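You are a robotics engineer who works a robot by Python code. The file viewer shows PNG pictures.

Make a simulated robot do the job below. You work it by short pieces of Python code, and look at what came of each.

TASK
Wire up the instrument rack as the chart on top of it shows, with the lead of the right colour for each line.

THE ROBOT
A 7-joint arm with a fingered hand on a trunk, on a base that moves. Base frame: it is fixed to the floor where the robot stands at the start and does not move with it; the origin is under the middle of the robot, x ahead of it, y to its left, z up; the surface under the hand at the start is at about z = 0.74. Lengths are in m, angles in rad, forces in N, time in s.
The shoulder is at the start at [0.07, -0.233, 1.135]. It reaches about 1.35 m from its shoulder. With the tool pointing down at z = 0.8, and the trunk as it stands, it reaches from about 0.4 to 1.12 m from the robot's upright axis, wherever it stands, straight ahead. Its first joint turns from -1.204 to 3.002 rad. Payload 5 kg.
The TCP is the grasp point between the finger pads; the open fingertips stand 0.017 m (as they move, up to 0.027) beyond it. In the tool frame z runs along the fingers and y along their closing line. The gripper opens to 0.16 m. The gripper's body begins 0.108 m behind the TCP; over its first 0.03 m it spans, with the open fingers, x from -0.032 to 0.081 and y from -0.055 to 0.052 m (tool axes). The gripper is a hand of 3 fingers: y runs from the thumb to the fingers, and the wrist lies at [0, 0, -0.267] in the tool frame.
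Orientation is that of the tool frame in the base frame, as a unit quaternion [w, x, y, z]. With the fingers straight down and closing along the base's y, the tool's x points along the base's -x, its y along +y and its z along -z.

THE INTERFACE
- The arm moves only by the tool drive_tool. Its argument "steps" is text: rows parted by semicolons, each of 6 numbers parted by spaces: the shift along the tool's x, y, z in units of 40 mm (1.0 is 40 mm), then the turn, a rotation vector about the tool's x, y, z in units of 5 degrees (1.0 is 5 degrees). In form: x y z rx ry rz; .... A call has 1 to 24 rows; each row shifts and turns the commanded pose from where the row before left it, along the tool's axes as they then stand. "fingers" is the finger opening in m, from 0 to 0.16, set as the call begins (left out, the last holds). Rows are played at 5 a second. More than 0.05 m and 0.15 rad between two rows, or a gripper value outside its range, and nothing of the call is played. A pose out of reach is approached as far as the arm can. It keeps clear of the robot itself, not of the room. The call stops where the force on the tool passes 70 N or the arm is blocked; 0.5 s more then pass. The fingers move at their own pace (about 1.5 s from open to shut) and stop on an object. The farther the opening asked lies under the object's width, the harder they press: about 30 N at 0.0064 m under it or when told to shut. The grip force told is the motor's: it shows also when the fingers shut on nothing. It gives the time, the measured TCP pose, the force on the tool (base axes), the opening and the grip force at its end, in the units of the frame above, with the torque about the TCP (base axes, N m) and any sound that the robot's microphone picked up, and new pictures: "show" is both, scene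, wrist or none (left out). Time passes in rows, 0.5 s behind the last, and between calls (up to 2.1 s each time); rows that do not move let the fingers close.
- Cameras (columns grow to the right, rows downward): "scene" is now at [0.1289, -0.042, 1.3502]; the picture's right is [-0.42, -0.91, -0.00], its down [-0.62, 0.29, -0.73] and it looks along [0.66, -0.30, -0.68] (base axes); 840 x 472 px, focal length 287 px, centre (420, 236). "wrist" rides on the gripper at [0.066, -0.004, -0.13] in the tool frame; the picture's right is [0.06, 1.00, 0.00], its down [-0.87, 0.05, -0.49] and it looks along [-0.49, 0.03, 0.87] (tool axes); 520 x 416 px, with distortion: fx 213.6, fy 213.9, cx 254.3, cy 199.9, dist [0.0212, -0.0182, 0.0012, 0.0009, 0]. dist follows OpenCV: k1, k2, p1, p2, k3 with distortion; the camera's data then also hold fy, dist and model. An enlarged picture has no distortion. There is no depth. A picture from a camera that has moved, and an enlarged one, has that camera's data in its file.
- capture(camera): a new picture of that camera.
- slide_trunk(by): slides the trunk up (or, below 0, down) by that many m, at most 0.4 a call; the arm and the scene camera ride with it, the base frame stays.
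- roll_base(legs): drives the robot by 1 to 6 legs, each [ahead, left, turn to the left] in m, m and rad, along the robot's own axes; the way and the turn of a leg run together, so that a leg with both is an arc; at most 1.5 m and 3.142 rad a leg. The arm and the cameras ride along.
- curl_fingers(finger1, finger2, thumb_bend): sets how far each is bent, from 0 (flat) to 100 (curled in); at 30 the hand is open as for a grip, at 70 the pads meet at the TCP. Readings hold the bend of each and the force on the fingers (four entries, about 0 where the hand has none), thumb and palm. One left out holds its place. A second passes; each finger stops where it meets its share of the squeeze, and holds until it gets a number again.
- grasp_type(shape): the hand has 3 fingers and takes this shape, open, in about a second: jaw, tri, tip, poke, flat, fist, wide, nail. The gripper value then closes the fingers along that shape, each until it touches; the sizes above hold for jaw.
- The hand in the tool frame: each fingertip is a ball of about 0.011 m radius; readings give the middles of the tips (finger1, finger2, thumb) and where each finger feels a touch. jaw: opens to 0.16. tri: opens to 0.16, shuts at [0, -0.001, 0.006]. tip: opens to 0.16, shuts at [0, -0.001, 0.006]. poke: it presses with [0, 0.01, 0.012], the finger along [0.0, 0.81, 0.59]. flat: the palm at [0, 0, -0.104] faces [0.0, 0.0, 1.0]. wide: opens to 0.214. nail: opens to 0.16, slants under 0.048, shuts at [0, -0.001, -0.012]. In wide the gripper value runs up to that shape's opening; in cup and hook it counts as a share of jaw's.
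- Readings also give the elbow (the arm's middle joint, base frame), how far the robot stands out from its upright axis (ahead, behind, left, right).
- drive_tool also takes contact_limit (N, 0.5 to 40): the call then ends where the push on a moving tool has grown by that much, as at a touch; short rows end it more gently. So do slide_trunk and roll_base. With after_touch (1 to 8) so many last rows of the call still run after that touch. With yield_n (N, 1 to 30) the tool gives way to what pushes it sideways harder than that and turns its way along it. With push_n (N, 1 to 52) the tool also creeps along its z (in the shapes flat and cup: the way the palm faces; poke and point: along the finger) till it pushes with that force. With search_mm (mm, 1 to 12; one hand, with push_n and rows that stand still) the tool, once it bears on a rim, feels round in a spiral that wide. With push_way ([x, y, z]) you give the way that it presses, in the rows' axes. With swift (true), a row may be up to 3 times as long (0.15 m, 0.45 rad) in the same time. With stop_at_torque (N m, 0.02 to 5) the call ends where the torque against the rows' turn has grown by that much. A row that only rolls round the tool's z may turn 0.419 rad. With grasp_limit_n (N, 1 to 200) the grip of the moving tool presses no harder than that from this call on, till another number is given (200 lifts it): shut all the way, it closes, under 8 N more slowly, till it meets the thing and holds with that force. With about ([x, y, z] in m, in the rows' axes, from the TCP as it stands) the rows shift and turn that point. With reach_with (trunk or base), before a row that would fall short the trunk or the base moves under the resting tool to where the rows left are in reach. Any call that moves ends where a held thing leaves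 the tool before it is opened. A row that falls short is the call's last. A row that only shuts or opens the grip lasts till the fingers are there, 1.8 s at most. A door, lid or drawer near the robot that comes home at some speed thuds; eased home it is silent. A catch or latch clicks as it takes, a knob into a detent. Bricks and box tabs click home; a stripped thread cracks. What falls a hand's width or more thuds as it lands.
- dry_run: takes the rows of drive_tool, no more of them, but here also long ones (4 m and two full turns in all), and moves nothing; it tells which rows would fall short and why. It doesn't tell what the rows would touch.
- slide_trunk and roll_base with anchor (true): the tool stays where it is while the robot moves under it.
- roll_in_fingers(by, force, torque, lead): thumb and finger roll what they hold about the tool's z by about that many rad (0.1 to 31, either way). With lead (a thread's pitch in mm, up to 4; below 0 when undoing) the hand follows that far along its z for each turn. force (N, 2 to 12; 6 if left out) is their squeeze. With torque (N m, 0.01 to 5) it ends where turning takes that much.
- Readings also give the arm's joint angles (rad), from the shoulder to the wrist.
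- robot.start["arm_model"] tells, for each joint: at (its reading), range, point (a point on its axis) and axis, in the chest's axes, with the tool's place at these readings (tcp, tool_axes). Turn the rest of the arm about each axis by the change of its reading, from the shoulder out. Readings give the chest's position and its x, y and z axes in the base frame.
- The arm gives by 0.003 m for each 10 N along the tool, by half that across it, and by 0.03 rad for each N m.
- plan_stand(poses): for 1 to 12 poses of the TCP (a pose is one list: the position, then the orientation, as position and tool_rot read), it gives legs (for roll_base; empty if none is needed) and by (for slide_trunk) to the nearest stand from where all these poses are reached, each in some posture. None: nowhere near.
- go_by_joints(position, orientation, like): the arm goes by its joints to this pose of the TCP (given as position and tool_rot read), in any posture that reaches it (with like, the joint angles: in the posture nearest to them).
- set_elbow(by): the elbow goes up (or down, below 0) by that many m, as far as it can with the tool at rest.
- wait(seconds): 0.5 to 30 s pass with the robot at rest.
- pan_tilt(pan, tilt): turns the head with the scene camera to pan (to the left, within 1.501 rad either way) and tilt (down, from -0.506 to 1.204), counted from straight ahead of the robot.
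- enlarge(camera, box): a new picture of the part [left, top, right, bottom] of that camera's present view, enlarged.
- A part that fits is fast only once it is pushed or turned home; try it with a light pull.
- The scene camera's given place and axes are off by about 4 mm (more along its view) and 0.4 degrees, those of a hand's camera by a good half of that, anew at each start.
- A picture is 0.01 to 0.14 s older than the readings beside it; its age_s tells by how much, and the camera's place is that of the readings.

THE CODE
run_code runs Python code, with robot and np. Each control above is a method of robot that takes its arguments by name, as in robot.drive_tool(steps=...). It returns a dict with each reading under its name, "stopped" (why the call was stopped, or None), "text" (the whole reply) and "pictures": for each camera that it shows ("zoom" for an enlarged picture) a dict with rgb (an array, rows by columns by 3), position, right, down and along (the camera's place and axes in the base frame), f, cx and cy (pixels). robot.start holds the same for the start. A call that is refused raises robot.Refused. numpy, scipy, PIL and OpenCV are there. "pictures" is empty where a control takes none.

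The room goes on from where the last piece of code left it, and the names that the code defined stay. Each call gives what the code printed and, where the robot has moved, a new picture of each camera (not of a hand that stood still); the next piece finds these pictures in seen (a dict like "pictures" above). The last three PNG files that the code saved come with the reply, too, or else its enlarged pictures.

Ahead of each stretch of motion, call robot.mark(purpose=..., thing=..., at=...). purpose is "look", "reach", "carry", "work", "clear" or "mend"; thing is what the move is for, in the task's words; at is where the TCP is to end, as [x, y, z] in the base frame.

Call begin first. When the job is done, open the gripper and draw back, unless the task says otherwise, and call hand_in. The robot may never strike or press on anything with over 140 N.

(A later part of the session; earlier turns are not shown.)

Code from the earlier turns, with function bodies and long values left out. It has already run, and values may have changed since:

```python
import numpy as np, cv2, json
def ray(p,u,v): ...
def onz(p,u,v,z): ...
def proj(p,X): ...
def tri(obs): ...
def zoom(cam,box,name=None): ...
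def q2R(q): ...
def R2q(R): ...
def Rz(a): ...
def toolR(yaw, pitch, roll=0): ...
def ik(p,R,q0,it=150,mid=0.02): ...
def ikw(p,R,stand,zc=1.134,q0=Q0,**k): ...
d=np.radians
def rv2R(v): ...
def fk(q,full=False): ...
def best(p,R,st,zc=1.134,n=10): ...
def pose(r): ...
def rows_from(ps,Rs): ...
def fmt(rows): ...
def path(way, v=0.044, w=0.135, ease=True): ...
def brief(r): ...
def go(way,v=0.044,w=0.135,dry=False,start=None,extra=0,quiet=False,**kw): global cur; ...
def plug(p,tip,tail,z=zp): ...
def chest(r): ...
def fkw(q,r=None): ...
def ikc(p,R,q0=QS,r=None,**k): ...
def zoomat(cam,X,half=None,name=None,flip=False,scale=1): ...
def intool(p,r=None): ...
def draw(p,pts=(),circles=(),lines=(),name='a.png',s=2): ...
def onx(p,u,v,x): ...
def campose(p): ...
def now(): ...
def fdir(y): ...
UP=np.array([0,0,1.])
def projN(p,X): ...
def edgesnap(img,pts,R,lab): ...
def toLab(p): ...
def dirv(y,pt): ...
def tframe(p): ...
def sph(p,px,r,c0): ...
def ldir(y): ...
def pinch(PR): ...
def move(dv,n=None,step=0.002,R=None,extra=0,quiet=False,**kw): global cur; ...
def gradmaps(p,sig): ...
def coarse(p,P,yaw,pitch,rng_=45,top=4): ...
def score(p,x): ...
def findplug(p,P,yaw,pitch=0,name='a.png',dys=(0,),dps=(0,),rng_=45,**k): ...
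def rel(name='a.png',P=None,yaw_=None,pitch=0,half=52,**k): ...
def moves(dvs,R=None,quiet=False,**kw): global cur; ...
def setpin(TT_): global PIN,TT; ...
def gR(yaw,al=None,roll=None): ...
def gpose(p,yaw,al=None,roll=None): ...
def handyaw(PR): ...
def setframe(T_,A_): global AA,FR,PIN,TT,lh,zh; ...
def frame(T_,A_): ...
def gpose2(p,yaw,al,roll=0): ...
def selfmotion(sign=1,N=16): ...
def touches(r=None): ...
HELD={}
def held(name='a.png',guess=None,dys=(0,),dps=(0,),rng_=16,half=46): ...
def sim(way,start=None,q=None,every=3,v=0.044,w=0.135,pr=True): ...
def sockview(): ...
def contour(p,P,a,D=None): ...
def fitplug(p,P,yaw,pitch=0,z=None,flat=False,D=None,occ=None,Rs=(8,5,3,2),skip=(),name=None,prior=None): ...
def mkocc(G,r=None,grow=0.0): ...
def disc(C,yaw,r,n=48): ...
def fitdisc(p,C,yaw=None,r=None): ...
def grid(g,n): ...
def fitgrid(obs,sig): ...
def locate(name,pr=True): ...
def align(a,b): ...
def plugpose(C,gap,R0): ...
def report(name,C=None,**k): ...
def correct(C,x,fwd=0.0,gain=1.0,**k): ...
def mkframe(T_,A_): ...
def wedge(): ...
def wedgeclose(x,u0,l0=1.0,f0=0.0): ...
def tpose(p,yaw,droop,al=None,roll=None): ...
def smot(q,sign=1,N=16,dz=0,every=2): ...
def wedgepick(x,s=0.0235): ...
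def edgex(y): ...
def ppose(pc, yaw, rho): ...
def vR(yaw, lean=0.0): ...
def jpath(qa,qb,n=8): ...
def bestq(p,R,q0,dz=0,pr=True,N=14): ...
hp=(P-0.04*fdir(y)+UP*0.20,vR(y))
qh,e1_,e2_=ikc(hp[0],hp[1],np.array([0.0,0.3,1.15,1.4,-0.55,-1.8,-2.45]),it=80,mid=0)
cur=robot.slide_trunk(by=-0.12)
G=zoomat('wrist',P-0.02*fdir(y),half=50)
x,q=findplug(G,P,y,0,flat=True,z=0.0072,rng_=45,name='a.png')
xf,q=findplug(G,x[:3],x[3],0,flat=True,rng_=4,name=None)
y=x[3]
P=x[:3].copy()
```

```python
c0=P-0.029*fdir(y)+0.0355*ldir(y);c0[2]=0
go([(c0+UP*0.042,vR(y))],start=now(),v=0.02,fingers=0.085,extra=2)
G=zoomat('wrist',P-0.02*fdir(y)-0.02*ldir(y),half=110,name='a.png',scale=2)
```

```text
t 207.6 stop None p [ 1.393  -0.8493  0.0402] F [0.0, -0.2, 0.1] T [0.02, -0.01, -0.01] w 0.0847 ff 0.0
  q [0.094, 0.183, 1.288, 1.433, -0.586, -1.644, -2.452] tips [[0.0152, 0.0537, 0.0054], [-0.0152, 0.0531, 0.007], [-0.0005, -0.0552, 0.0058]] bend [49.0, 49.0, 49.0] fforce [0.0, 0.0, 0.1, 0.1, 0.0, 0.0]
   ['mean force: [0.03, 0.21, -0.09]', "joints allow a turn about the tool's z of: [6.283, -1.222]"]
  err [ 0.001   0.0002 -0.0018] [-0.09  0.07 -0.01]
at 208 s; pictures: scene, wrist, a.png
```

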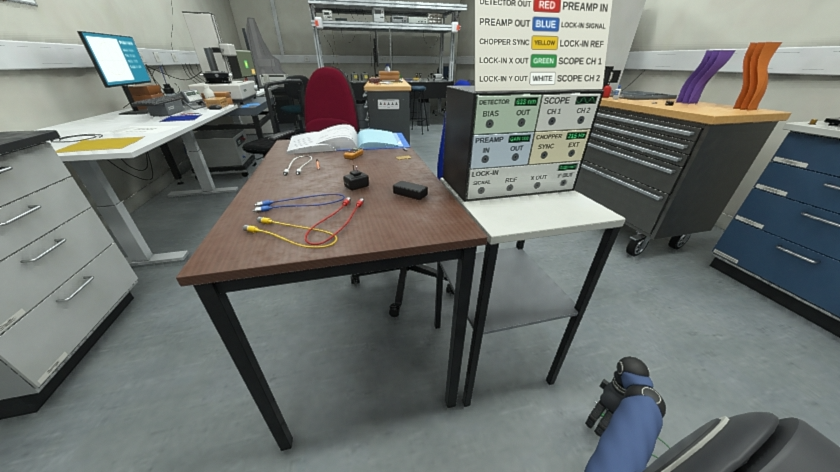

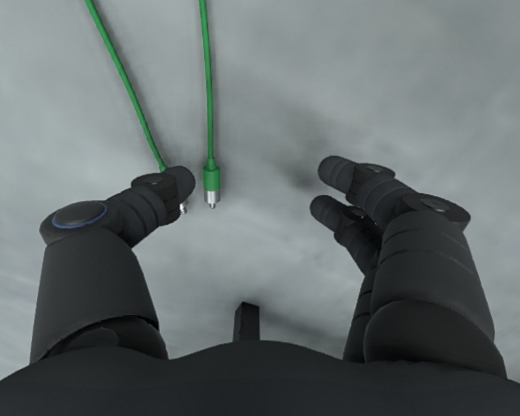

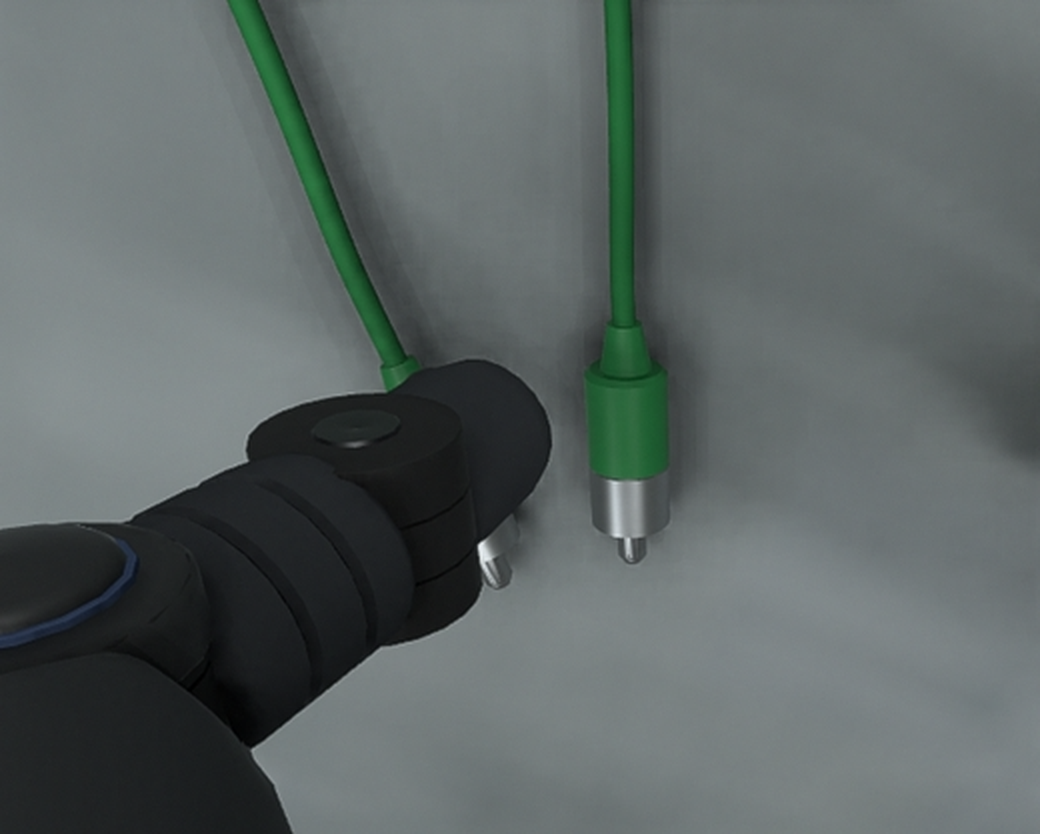

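```python
move(-UP*0.0185,step=0.005,contact_limit=4)
if not cur['stopped']:
    move(-ldir(y)*0.044+fdir(y)*0.002,step=0.009,extra=1)
G=zoomat('wrist',P-0.02*fdir(y)-0.02*ldir(y),half=130,name='a.png',scale=2)
```

```text
t 208.8 stop None p [ 1.3933 -0.8486  0.0221] F [-0.4, 0.0, 0.4] T [-0.01, 0.02, 0.01] w 0.0848 ff 0.2
  q [0.077, 0.19, 1.269, 1.396, -0.581, -1.604, -2.438] tips [[0.0152, 0.0537, 0.0054], [-0.0152, 0.0531, 0.007], [-0.0005, -0.0552, 0.0058]] bend [49.0, 49.0, 49.0] fforce [0.0, 0.1, 0.1, 0.0, 0.0, 0.1]
   ["joints allow a turn about the tool's z of: [6.283, -1.396]"]
t 210.1 stop None p [ 1.434  -0.8322  0.0218] F [0.8, 0.7, -0.1] T [0.01, 0.03, 0.03] w 0.0847 ff 0.0
  q [0.091, 0.274, 1.251, 1.288, -0.576, -1.574, -2.431] tips [[0.0152, 0.0537, 0.0054], [-0.0152, 0.0531, 0.007], [-0.0005, -0.0552, 0.0058]] bend [49.0, 49.0, 49.0] fforce [0.0, 0.1, 0.0, 0.0, 0.1, 0.1]
   ["joints allow a turn about the tool's z of: [6.283, -2.443]"]
at 210 s; pictures: scene, wrist, a.png
```

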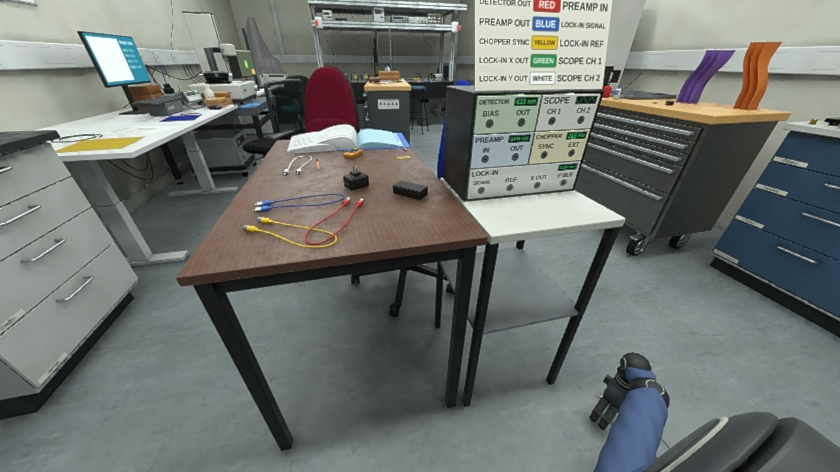

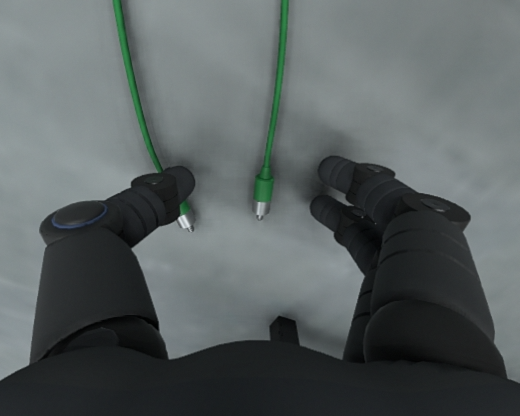

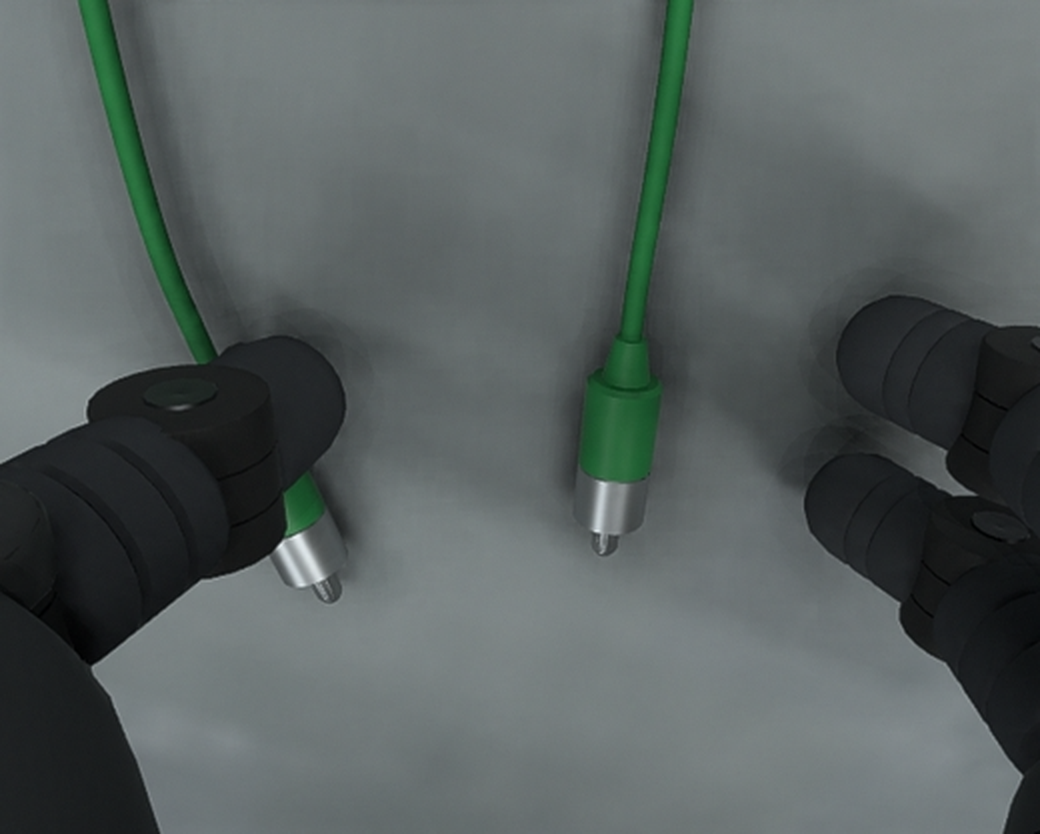

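```python
def vrel(P,y,name='a.png',half=52,dys=(0,),**k):
    G=zoomat('wrist',P-0.02*fdir(y),half=half)
    x,q=findplug(G,P,y,0,flat=True,name=name,dys=dys,**k);P0,R0=campose(G)
    v=R0.T@(x[:3]-P0);a=R0.T@fdir(x[3])
    print('front',x[:3],'yaw %.1f'%np.degrees(x[3]),q,'| in tool mm',(v*1e3).round(1),'yaw rel %.1f'%np.degrees(np.arctan2(a[1],-a[0])))
    return x,G
G0=G
a_=onz(G0,605/2,520/2,0.0072);x,G=vrel(a_,d(104),dys=(-3,0,3),rng_=25)
b_=onz(G0,318/2,575/2,0.0072);c_=onz(G0,205/2,355/2,0.004);P0,R0=campose(G0);print('neighbour front',R0.T@(b_-P0),'cord',R0.T@(c_-P0))
```

```text
front [ 1.4181 -0.809   0.0052] yaw 106.7 (3.8, 0.04, 155) | in tool mm [-26.4   7.   17.4] yaw rel -1.8
neighbour front [-0.0435 -0.0522  0.0153] cord [ 0.003  -0.0696  0.0185]
at 210 s; pictures: a.png
```

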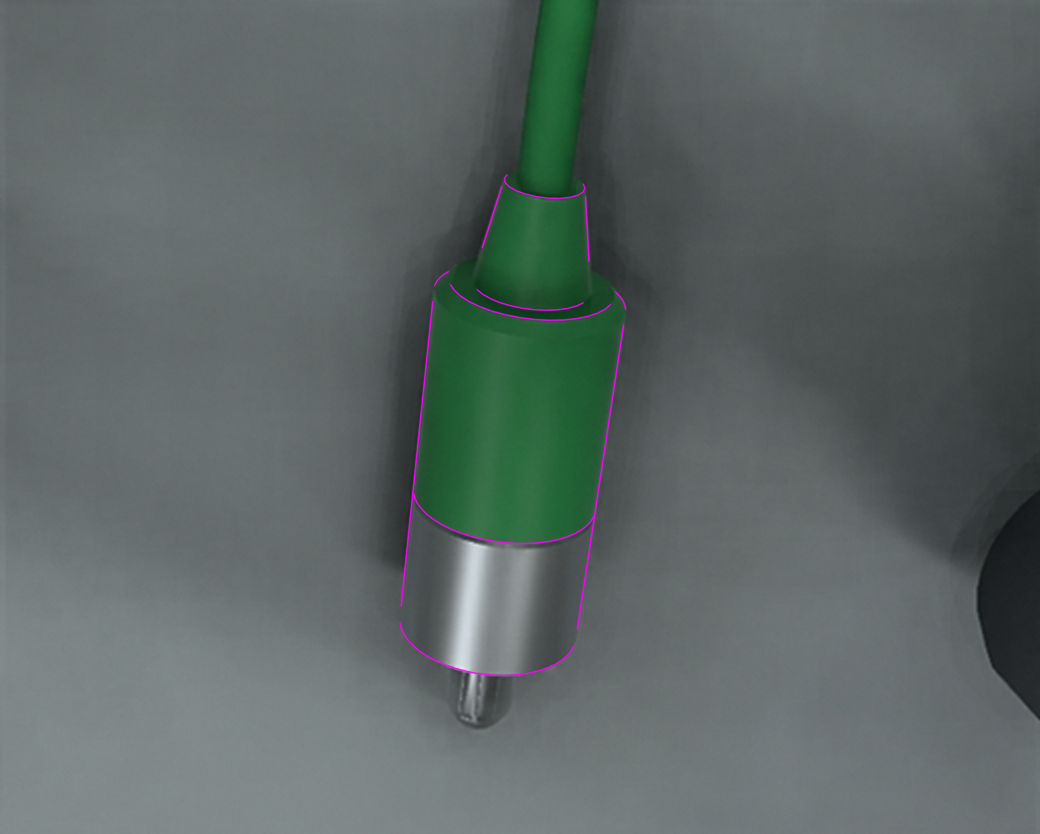

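```python
y=x[3];P=x[:3].copy();c0=P-0.024*fdir(y)+0.0005*ldir(y);zf=P[2]-0.0072
PR=now();c1=c0.copy();c1[2]=PR[0][2];c2=c0.copy();c2[2]=zf+0.008
go([(c1,vR(y))],start=PR,fingers=0.025,extra=3,quiet=True)
go([(c2,vR(y))],start=now(),v=0.008,contact_limit=4)
x,G=vrel(P,y,rng_=10)
```

```text
t 212.7 stop None p [ 1.4244 -0.8325  0.0045] F [-0.3, -0.1, 0.2] T [-0.03, -0.04, 0.0] w 0.0256 ff 0.1
  q [0.072, 0.265, 1.223, 1.276, -0.553, -1.543, -2.393] tips [[0.0153, 0.0229, -0.0124], [-0.014, 0.0231, -0.0121], [0.0003, -0.0248, -0.0132]] bend [69.0, 70.0, 54.0] fforce [0.1, 0.1, 0.1, 0.0, 0.1, 0.1]
   ["joints allow a turn about the tool's z of: [6.283, -2.443]"]
  err [-0.0001 -0.0003 -0.0015] [-0.34  0.11 -0.2 ]
front [ 1.4178 -0.8081  0.0055] yaw 106.7 (3.72, 0.01, 158) | in tool mm [-25.1  -1.2  -0. ] yaw rel 0.2
at 213 s; pictures: scene, wrist, a.png
```

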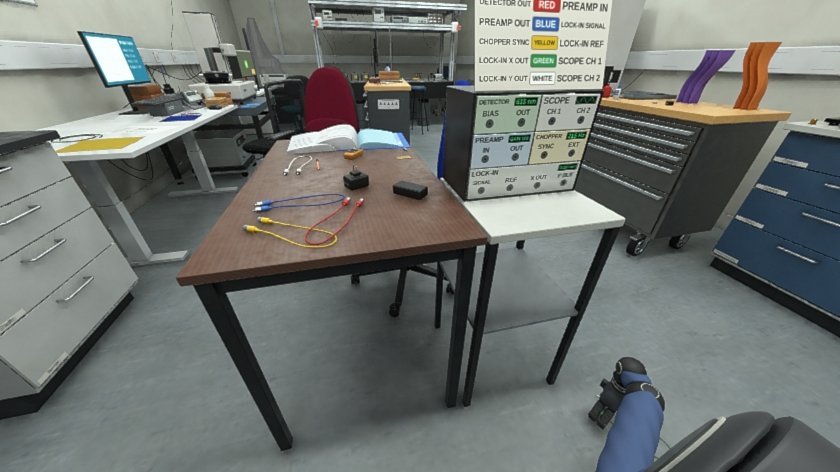

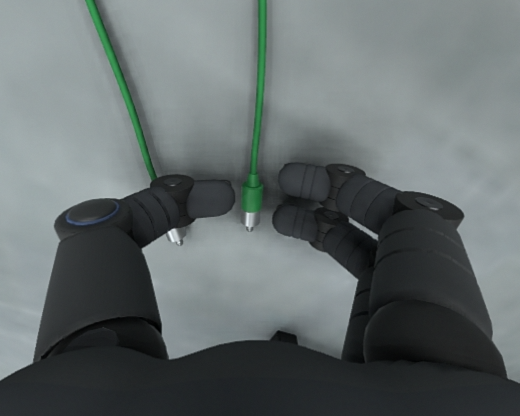

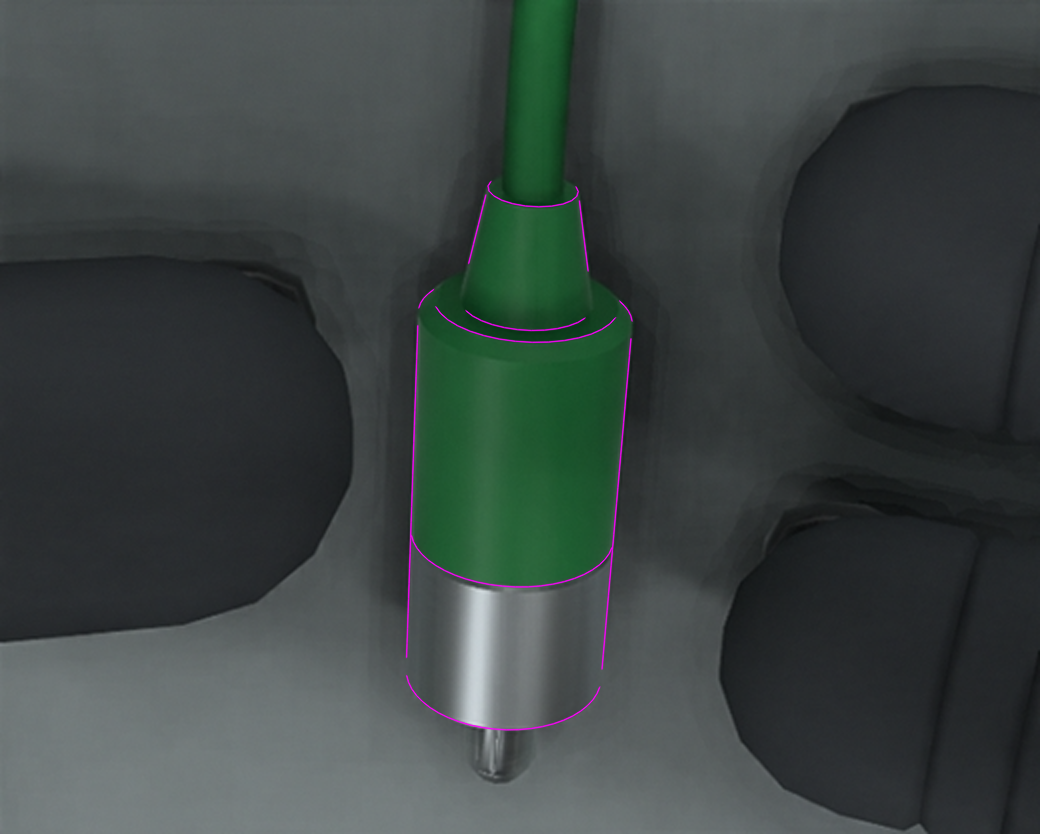

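```python
moves([0*UP]*4,push_n=3)
if cur['contact_force'][2]>1.5:
    moves([0*UP]*5,push_n=3,fingers=0,grasp_limit_n=5)
def vheld(name='a.png',guess=None,dys=(0,),dps=(0,),rng_=14,half=48,occ=True):
    PR=now();g=guess or (HELD['P'],HELD['a'])
    P=PR[0]+PR[1]@g[0];a=PR[1]@g[1];G=zoomat('wrist',P-a*0.016,half=half)
    x,q=findplug(G,P,np.arctan2(a[1],a[0]),np.arcsin(a[2]),name=name,dys=dys,dps=dps,rng_=rng_,occ=nocc(G) if occ else None,Rs=(6,4,3,2))
    P0,R0=campose(G);HELD['P']=R0.T@(x[:3]-P0);HELD['a']=R0.T@dirv(*x[3:]);HELD['G']=G;a=HELD['a']
    print('held: P',(HELD['P']*1e3).round(1),'side %.1f down %.1f'%(np.degrees(np.arctan2(a[1],-a[0])),np.degrees(np.arcsin(a[2]))),'| world',x[:3],np.degrees(x[3:]).round(1),q)
    return x,G
def nocc(G,r=None):
    P,R=campose(G);t=np.array((r or cur)['fingertips']);caps=[]
    for tip,dv,rad in((t[0]+[0,.0015,0],[0,.025,-.006],.0105),(t[1]+[0,.0015,0],[0,.025,-.006],.0105),(t[2],[0,-.025,-.006],.0128)):
        caps.append((P+R@tip,P+R@(tip+dv),rad))
    o=G['position']
    def occ(c,pts):
        dd=c-o;L=np.linalg.norm(dd,axis=1);dd/=L[:,None];m=np.zeros(len(c),bool)
        for a,b,rad in caps:
            for s in np.linspace(0,1,5):
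                w=a+(b-a)*s-o;al=dd@w;h2=w@w-al**2;m|=(h2<rad**2)&(al-np.sqrt(np.clip(rad**2-h2,0,1))<L+0.001)
        return m
    return occ
x,G=vheld(guess=(np.array([-0.025,-0.002,-0.006]),np.array([-1.,0,0])),dys=(-12,-6,0),rng_=20)
```

```text
t 213.8 stop None p [ 1.4239 -0.8333  0.0009] F [-0.4, 0.7, -0.1] T [0.02, 0.01, -0.05] w 0.0256 ff 0.2
  q [0.07, 0.267, 1.22, 1.267, -0.552, -1.532, -2.391] tips [[0.0153, 0.0229, -0.0124], [-0.014, 0.0231, -0.0121], [0.0003, -0.0248, -0.0132]] bend [69.0, 70.0, 54.0] fforce [0.1, 0.0, 0.1, 0.0, 0.1, 0.0]
   ['mean force: [-0.19, -0.02, -0.02]', "joints allow a turn about the tool's z of: [6.283, -2.443]"]
held: P [-25.1  -1.2  -3.9] side 0.2 down -0.1 | world [ 1.4178 -0.8087  0.0054] [106.7  -0.2] (3.65, 0.03, 157)
at 214 s; pictures: scene, wrist, a.png
```

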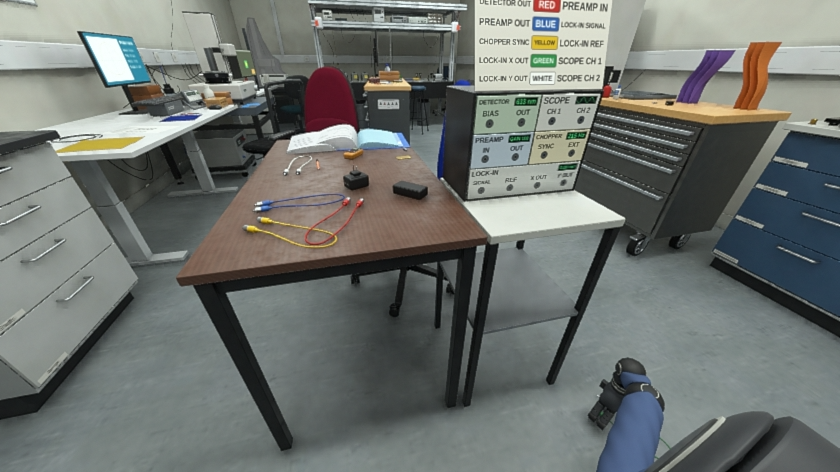

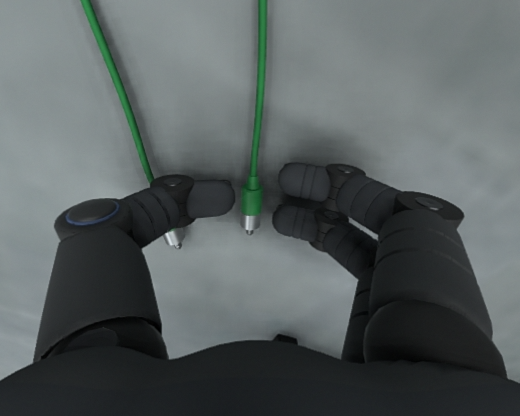

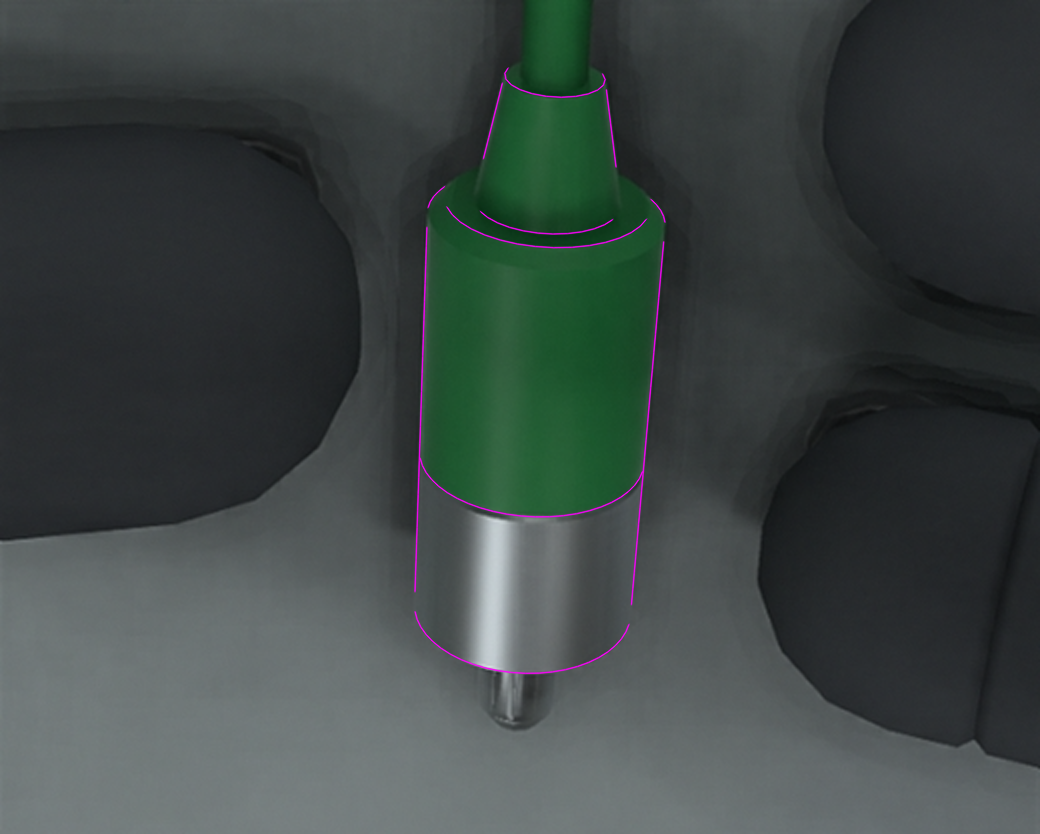

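```python
moves([0*UP]*7,push_n=3)
if cur['contact_force'][2]>1.5:
    moves([0*UP]*5,push_n=3,fingers=0,grasp_limit_n=5)
x,G=vheld(guess=(np.array([-0.025,-0.002,-0.008]),np.array([-1.,0,0])),dys=(-12,-6,0),rng_=20)
```

```text
t 215.3 stop None p [ 1.4257 -0.8332 -0.0011] F [-0.4, -0.2, 3.5] T [0.01, -0.03, -0.01] w 0.0249 ff 0.0
  q [0.068, 0.269, 1.216, 1.26, -0.552, -1.525, -2.389] tips [[0.0153, 0.0229, -0.0124], [-0.014, 0.0231, -0.0121], [0.0004, -0.0241, -0.0133]] bend [69.0, 69.0, 55.0] fforce [1.6, 0.6, 0.0, 0.0, 1.4, 0.1]
   ['mean force: [-0.43, 0.34, 1.88]', 'touch: [[0.0119, 0.0187, -0.0009], [-0.0202, 0.0184, -0.0007], [0.0, -0.0238, -0.001]]', "joints allow a turn about the tool's z of: [6.283, -2.443]"]
t 216.8 stop None p [ 1.4258 -0.8333 -0.0014] F [-0.3, 0.3, 1.9] T [0.01, -0.02, 0.02] w 0.0069 ff 5.1
  q [0.066, 0.269, 1.216, 1.258, -0.55, -1.525, -2.389] tips [[0.0159, 0.0112, -0.0122], [-0.015, 0.0145, -0.0119], [-0.0001, -0.017, -0.0127]] bend [74.0, 73.0, 58.0] fforce [1.5, 3.0, 0.1, 0.1, 4.7, 0.1]
   ['mean force: [-0.14, 0.12, 3.32]', 'touch: [[0.0142, 0.0041, -0.0072], [-0.015, 0.0072, -0.0077], [0.0, -0.0103, -0.0088]]', "joints allow a turn about the tool's z of: [6.283, -2.443]"]
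held: P [-25.3  -1.3  -6.9] side -2.1 down -0.2 | world [ 1.418  -0.8083  0.0054] [104.4  -0.2] (2.58, 0.15, 113)
at 217 s; pictures: scene, wrist, a.png
```

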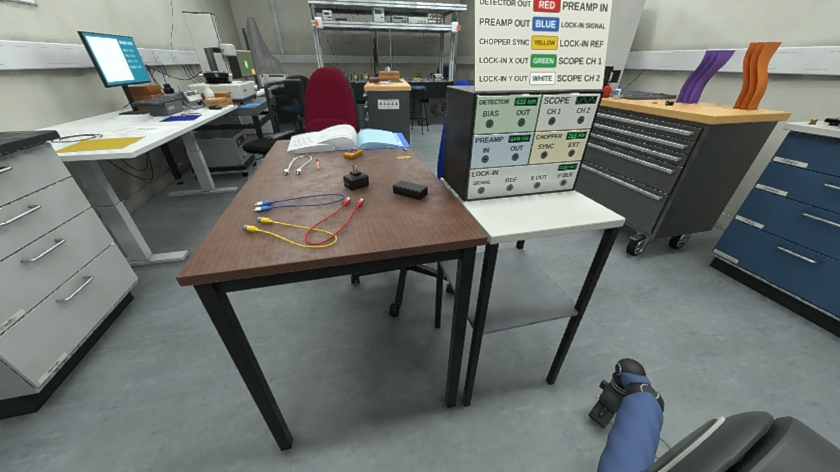

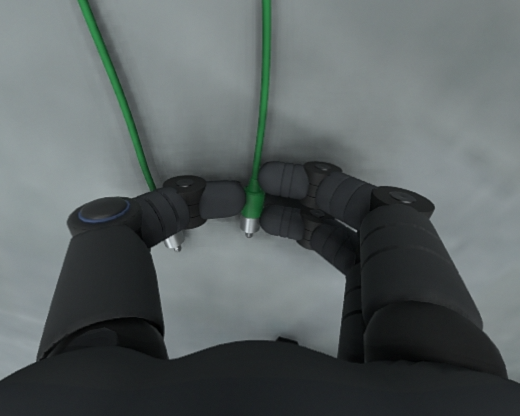

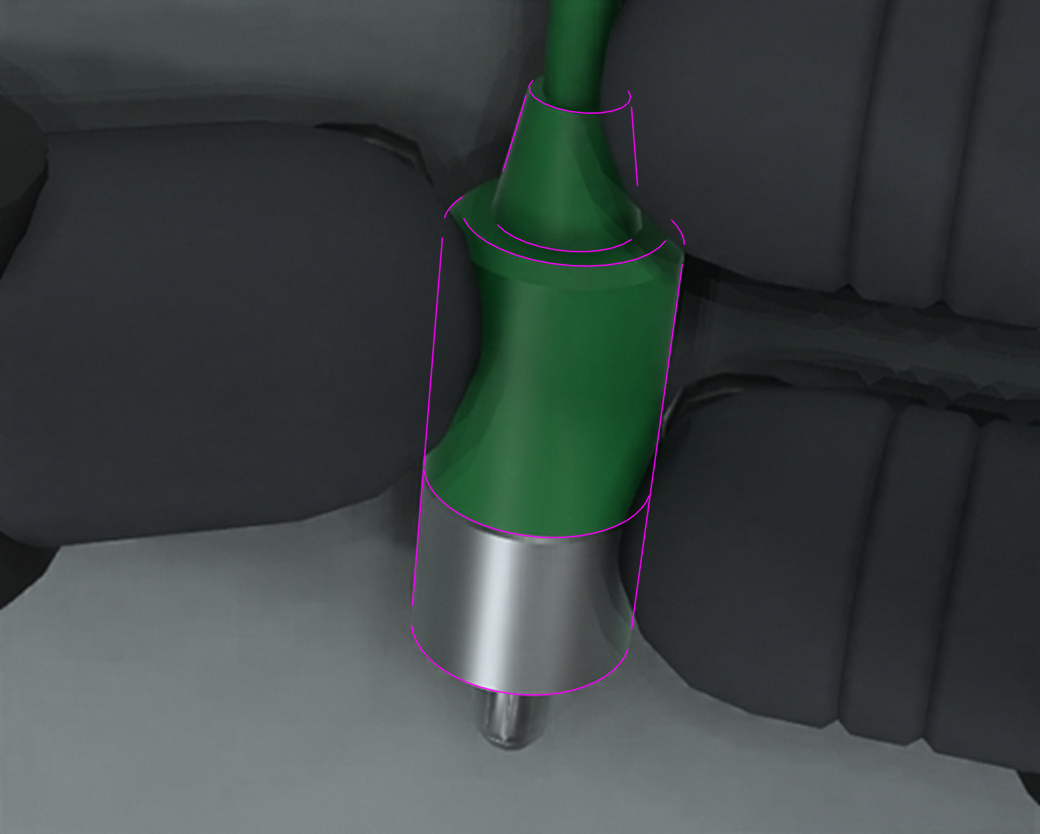

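```python
moves([UP*0.004,UP*0.008,0*UP])
x,G=vheld(dys=(-4,0),dps=(-4,0,4),rng_=12)
```

```text
t 217.7 stop None p [ 1.4235 -0.8334  0.0093] F [-0.5, -0.4, 0.0] T [0.04, 0.0, 0.03] w 0.0063 ff 5.3
  q [0.075, 0.262, 1.23, 1.288, -0.564, -1.552, -2.389] tips [[0.0159, 0.0112, -0.0122], [-0.0145, 0.0132, -0.0125], [-0.0001, -0.017, -0.0127]] bend [74.0, 73.0, 58.0] fforce [1.2, 2.1, 0.0, 0.0, 3.8, 0.1]
   ['touch: [[0.013, 0.0019, -0.0096], [-0.015, 0.0043, -0.0087], [-0.0005, -0.0077, -0.0103]]', "joints allow a turn about the tool's z of: [6.283, -2.443]"]
held: P [-25.2  -1.7  -6.2] side -3.3 down 0.8 | world [ 1.4181 -0.8077  0.0157] [103.3  -1. ] (2.57, 0.2, 110)
at 218 s; pictures: scene, wrist, a.png
```

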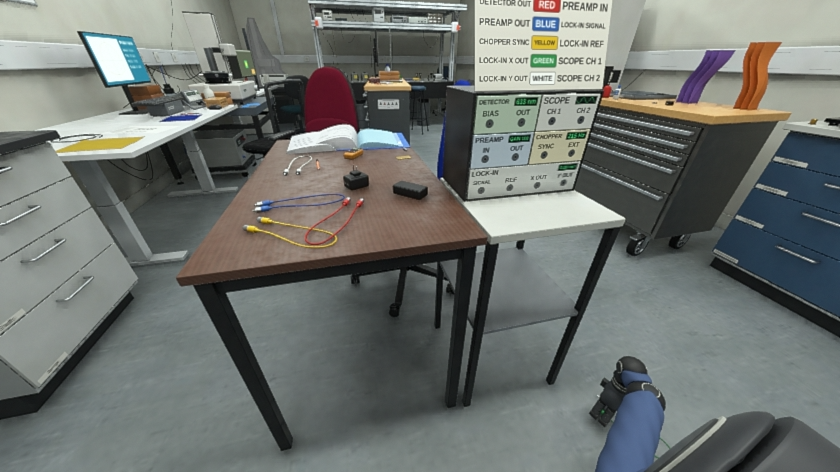

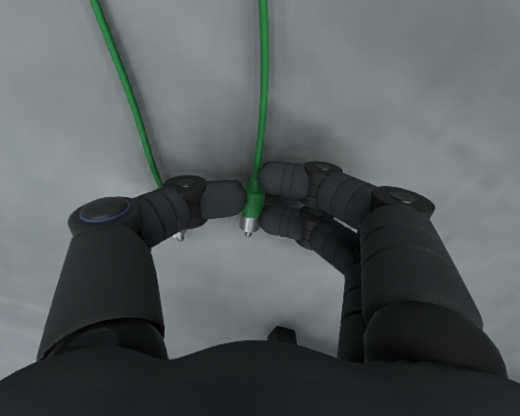

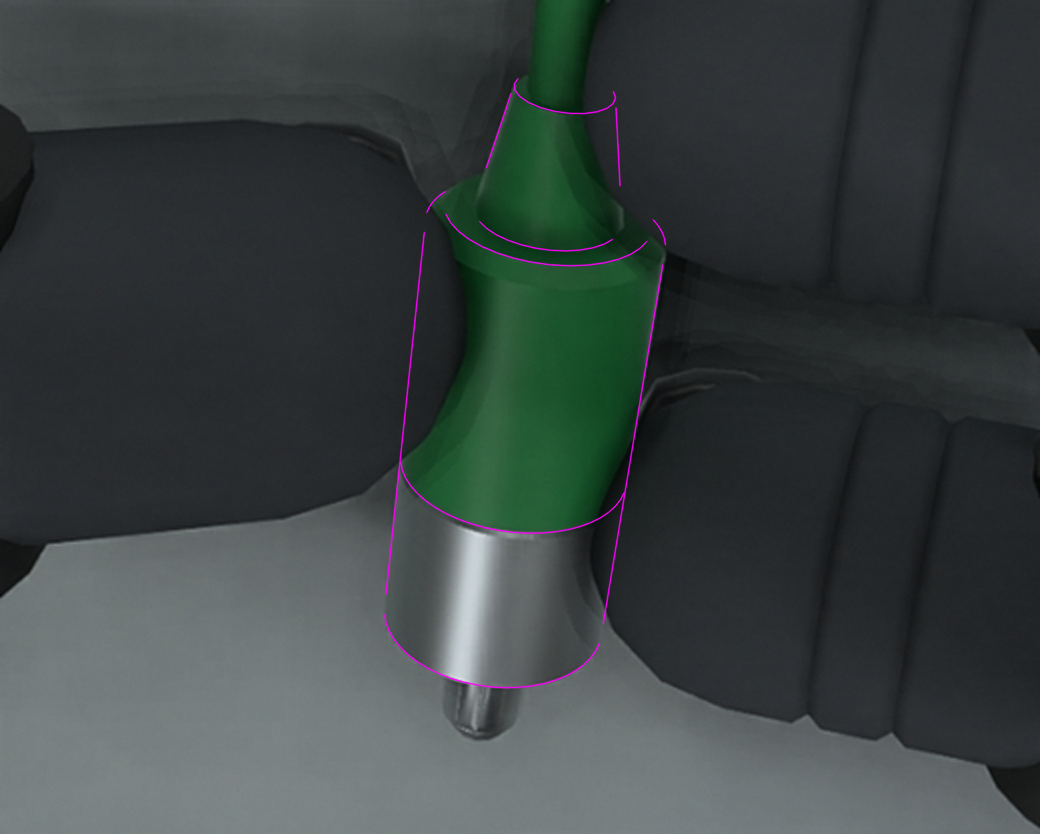

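```python
yN=np.arctan2(*(b_-c_)[[1,0]]);print(np.degrees(yN))
G0s=G0
xn,q=findplug(G0,b_,yN,0,flat=True,z=0.0055,dys=(-5,0,5),rng_=8,name=None,occ=lambda c,pts:(pts[:,1]<240)|(pts[:,0]<143));print(xn,np.degrees(xn[3]),q)
G=zoomat('wrist',xn[:3]-0.035*fdir(xn[3]),half=85)
im=draw(G,lines=[cc for n,cc in contour(G,xn[:3],dirv(*xn[3:]))]+[np.array([xn[:3]+0.009*fdir(xn[3]),xn[:3]-0.07*fdir(xn[3])])],name='a.png')
im=draw(G0,lines=[cc for n,cc in contour(G0,xn[:3],dirv(*xn[3:]))]+[np.array([xn[:3]+0.009*fdir(xn[3]),xn[:3]-0.07*fdir(xn[3])])],name='b.png')
```

```text
129.02943745654878
[ 1.4702 -0.775   0.0055  2.2274 -0.    ] 127.61885244068826 (1.67, 0.15, 49)
at 218 s; pictures: a.png, b.png
```

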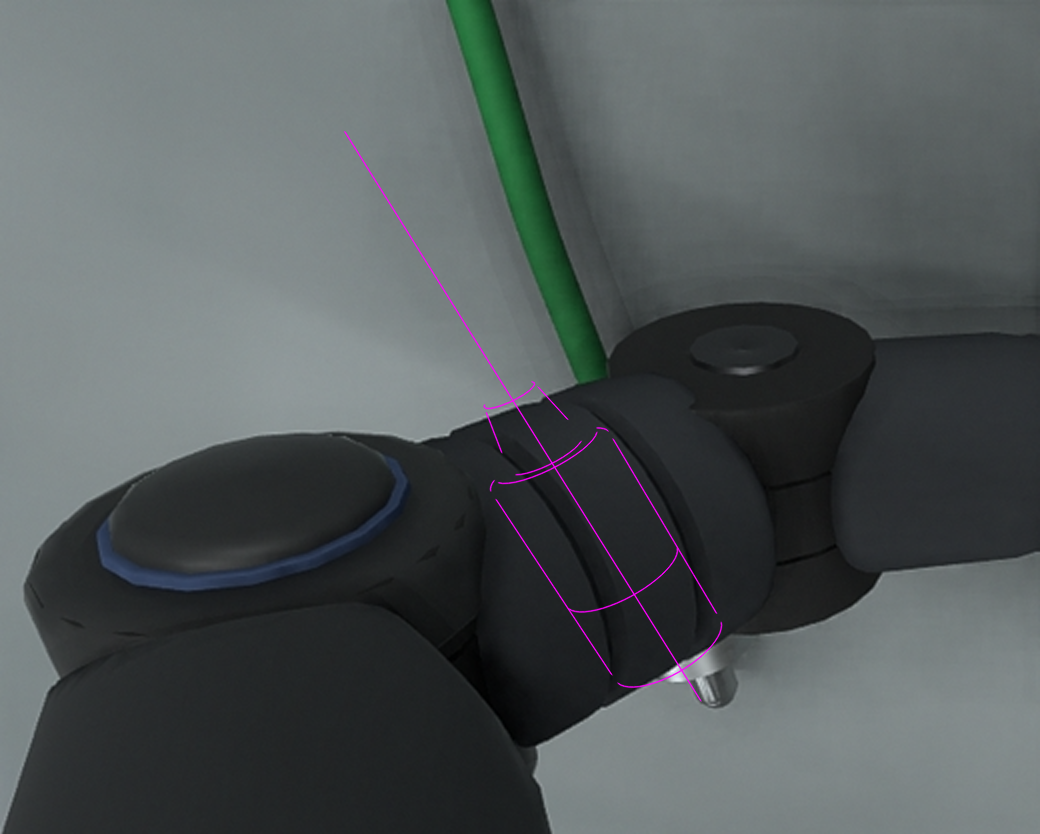

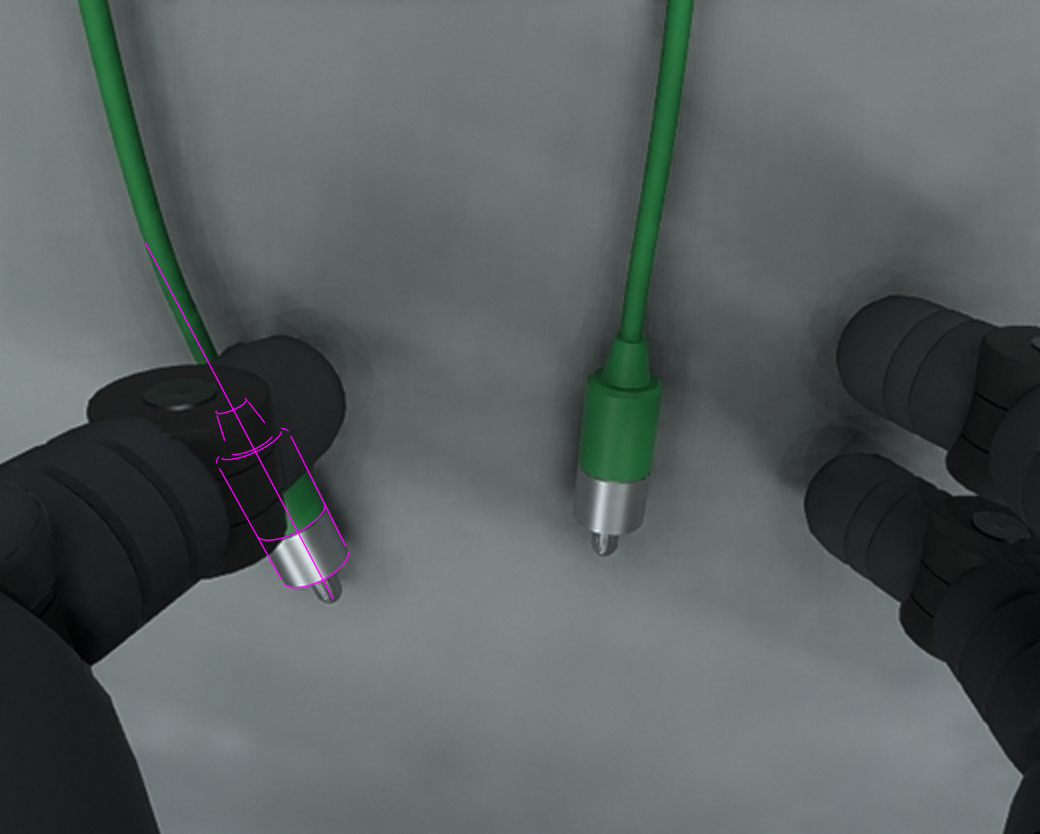

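```python
zp=0.0055
t_=onz(G,716/2,689/2,zp);c_=onz(G,594/2,378/2,zp-0.0003);yN=np.arctan2(*(t_-c_)[[1,0]]);PN=t_-0.007*fdir(yN);print(PN,np.degrees(yN),np.linalg.norm(t_-c_))
def hpose(Pf,a,R0):
    R=align(R0@HELD['a'],a)@R0;return np.array(Pf)-R@HELD['P'],R
PR=now()
tg=hpose(PN+0.004*fdir(yN)+UP*(0.0144+0.004),fdir(yN),vR(yN+d(3)))
mid=((PR[0]*0.7+tg[0]*0.3)*[1,1,0]+UP*(tg[0][2]+0.003),PR[1])
go([mid,tg],start=PR,v=0.018,extra=1)
x,G=vheld(dys=(0,),dps=(0,),rng_=8)
G2=zoomat('wrist',PN-0.035*fdir(yN),half=85)
im=draw(G2,lines=[cc for n,cc in contour(G2,PN,fdir(yN))]+[np.array([PN+0.009*fdir(yN),PN-0.07*fdir(yN)])],name='b.png')
```

```text
[ 1.4664 -0.7765  0.0055] 118.34581204545455 0.045457060672519596
t 219.3 stop None p [ 1.4764 -0.7958  0.0155] F [0.5, 0.3, -0.1] T [-0.02, 0.01, 0.01] w 0.0063 ff 5.3
  q [0.108, 0.398, 1.204, 1.105, -0.679, -1.489, -2.527] tips [[0.0159, 0.0112, -0.0122], [-0.0145, 0.0132, -0.0125], [-0.0001, -0.017, -0.0127]] bend [74.0, 73.0, 58.0] fforce [1.2, 2.1, 0.1, 0.0, 3.9, 0.1]
   ['touch: [[0.0135, 0.0021, -0.0095], [-0.0149, 0.0053, -0.0094], [-0.0006, -0.0076, -0.0101]]', "joints allow a turn about the tool's z of: [6.283, -2.094]"]
  err [ 0.0002 -0.0005 -0.0019] [ 0.02 -0.01 -0.04]
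held: P [-25.3  -1.8  -6.1] side -3.4 down 0.9 | world [ 1.4634 -0.7744  0.0238] [118.1  -0.1] (2.5, 0.22, 109)
at 219 s; pictures: scene, wrist, a.png, b.png
```

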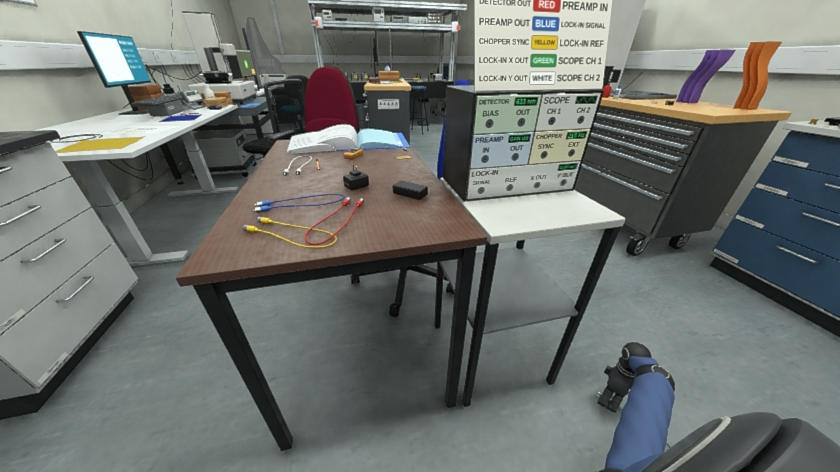

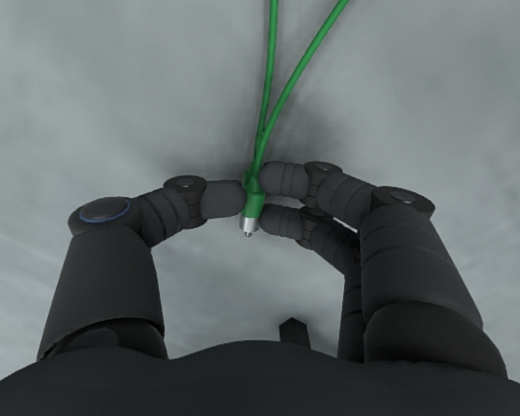

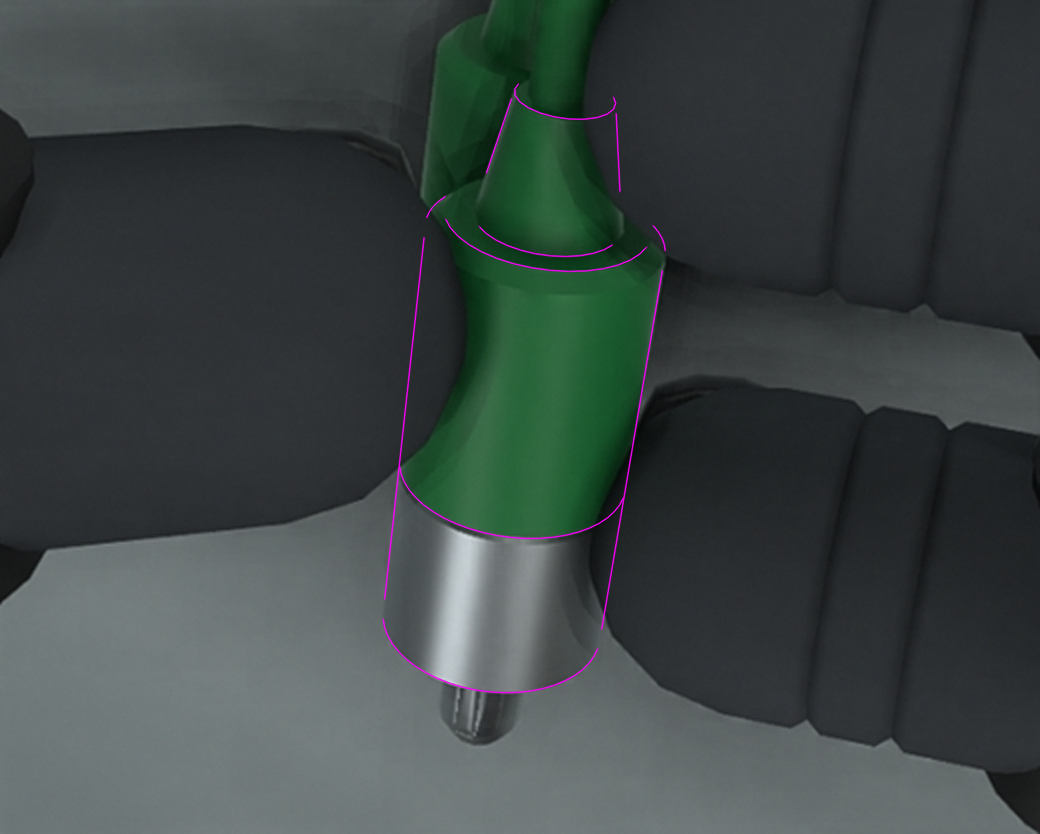

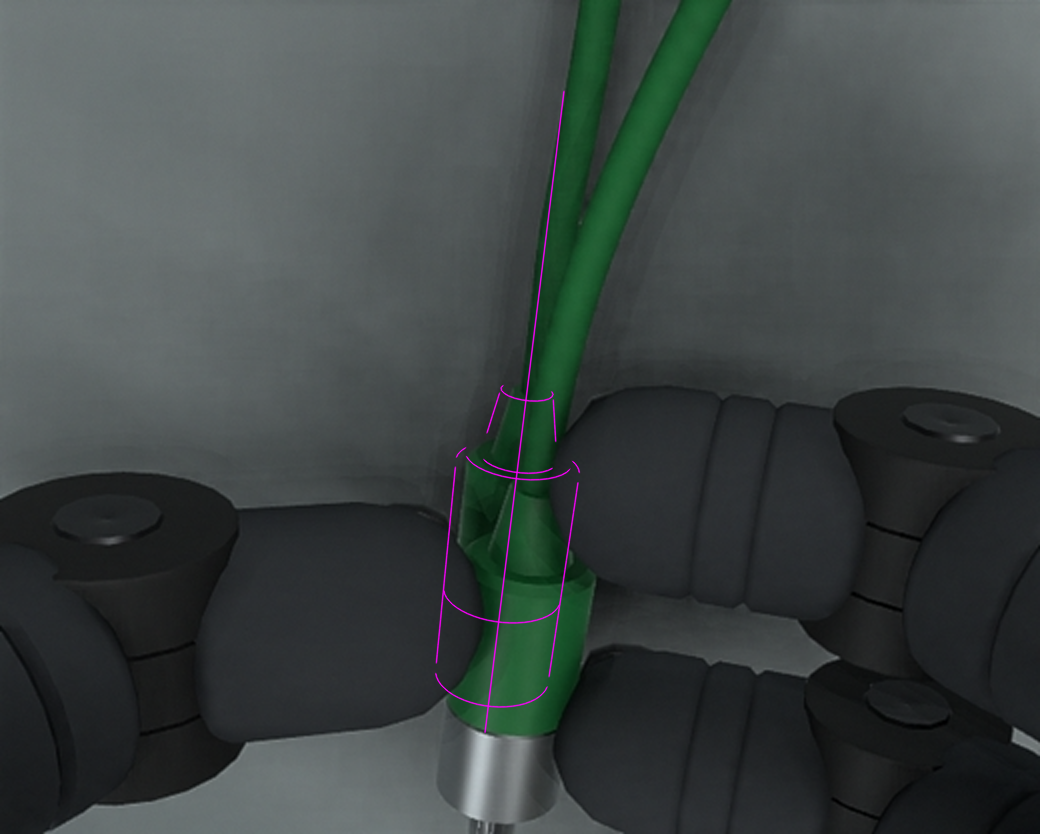

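```python
robot.mark(purpose='work',thing='green lead, seat the plug in the fingers',at=list(np.array(cur['position'])-UP*0.011))
move(-UP*0.011-ldir(yN)*0.0003,step=0.002,contact_limit=16,extra=2)
x,G=vheld(guess=(HELD['P']+[0,0,-0.004],HELD['a']),dys=(0,),dps=(-4,0,4),rng_=16)
```

```text
t 221.1 stop None p [ 1.4783 -0.7955  0.0115] F [-1.6, -1.1, 9.9] T [0.02, -0.02, 0.02] w 0.0076 ff 5.2
  q [0.103, 0.407, 1.19, 1.082, -0.672, -1.464, -2.524] tips [[0.0151, 0.0112, -0.0123], [-0.0143, 0.0132, -0.0132], [0.0, -0.0164, -0.0145]] bend [74.0, 74.0, 58.0] fforce [2.8, 5.3, 0.0, 0.0, 7.3, 0.0]
   ['mean force: [-1.5, -0.35, 9.43]', 'touch: [[0.013, 0.0028, -0.0089], [-0.0152, 0.0055, -0.01], [-0.0011, -0.008, -0.0115]]', "joints allow a turn about the tool's z of: [6.283, -2.094]"]
held: P [-25.2  -1.9  -8. ] side -3.7 down 1.2 | world [ 1.4665 -0.7737  0.0182] [117.8  -0.3] (2.58, 0.13, 102)
at 221 s; pictures: scene, wrist, a.png
```

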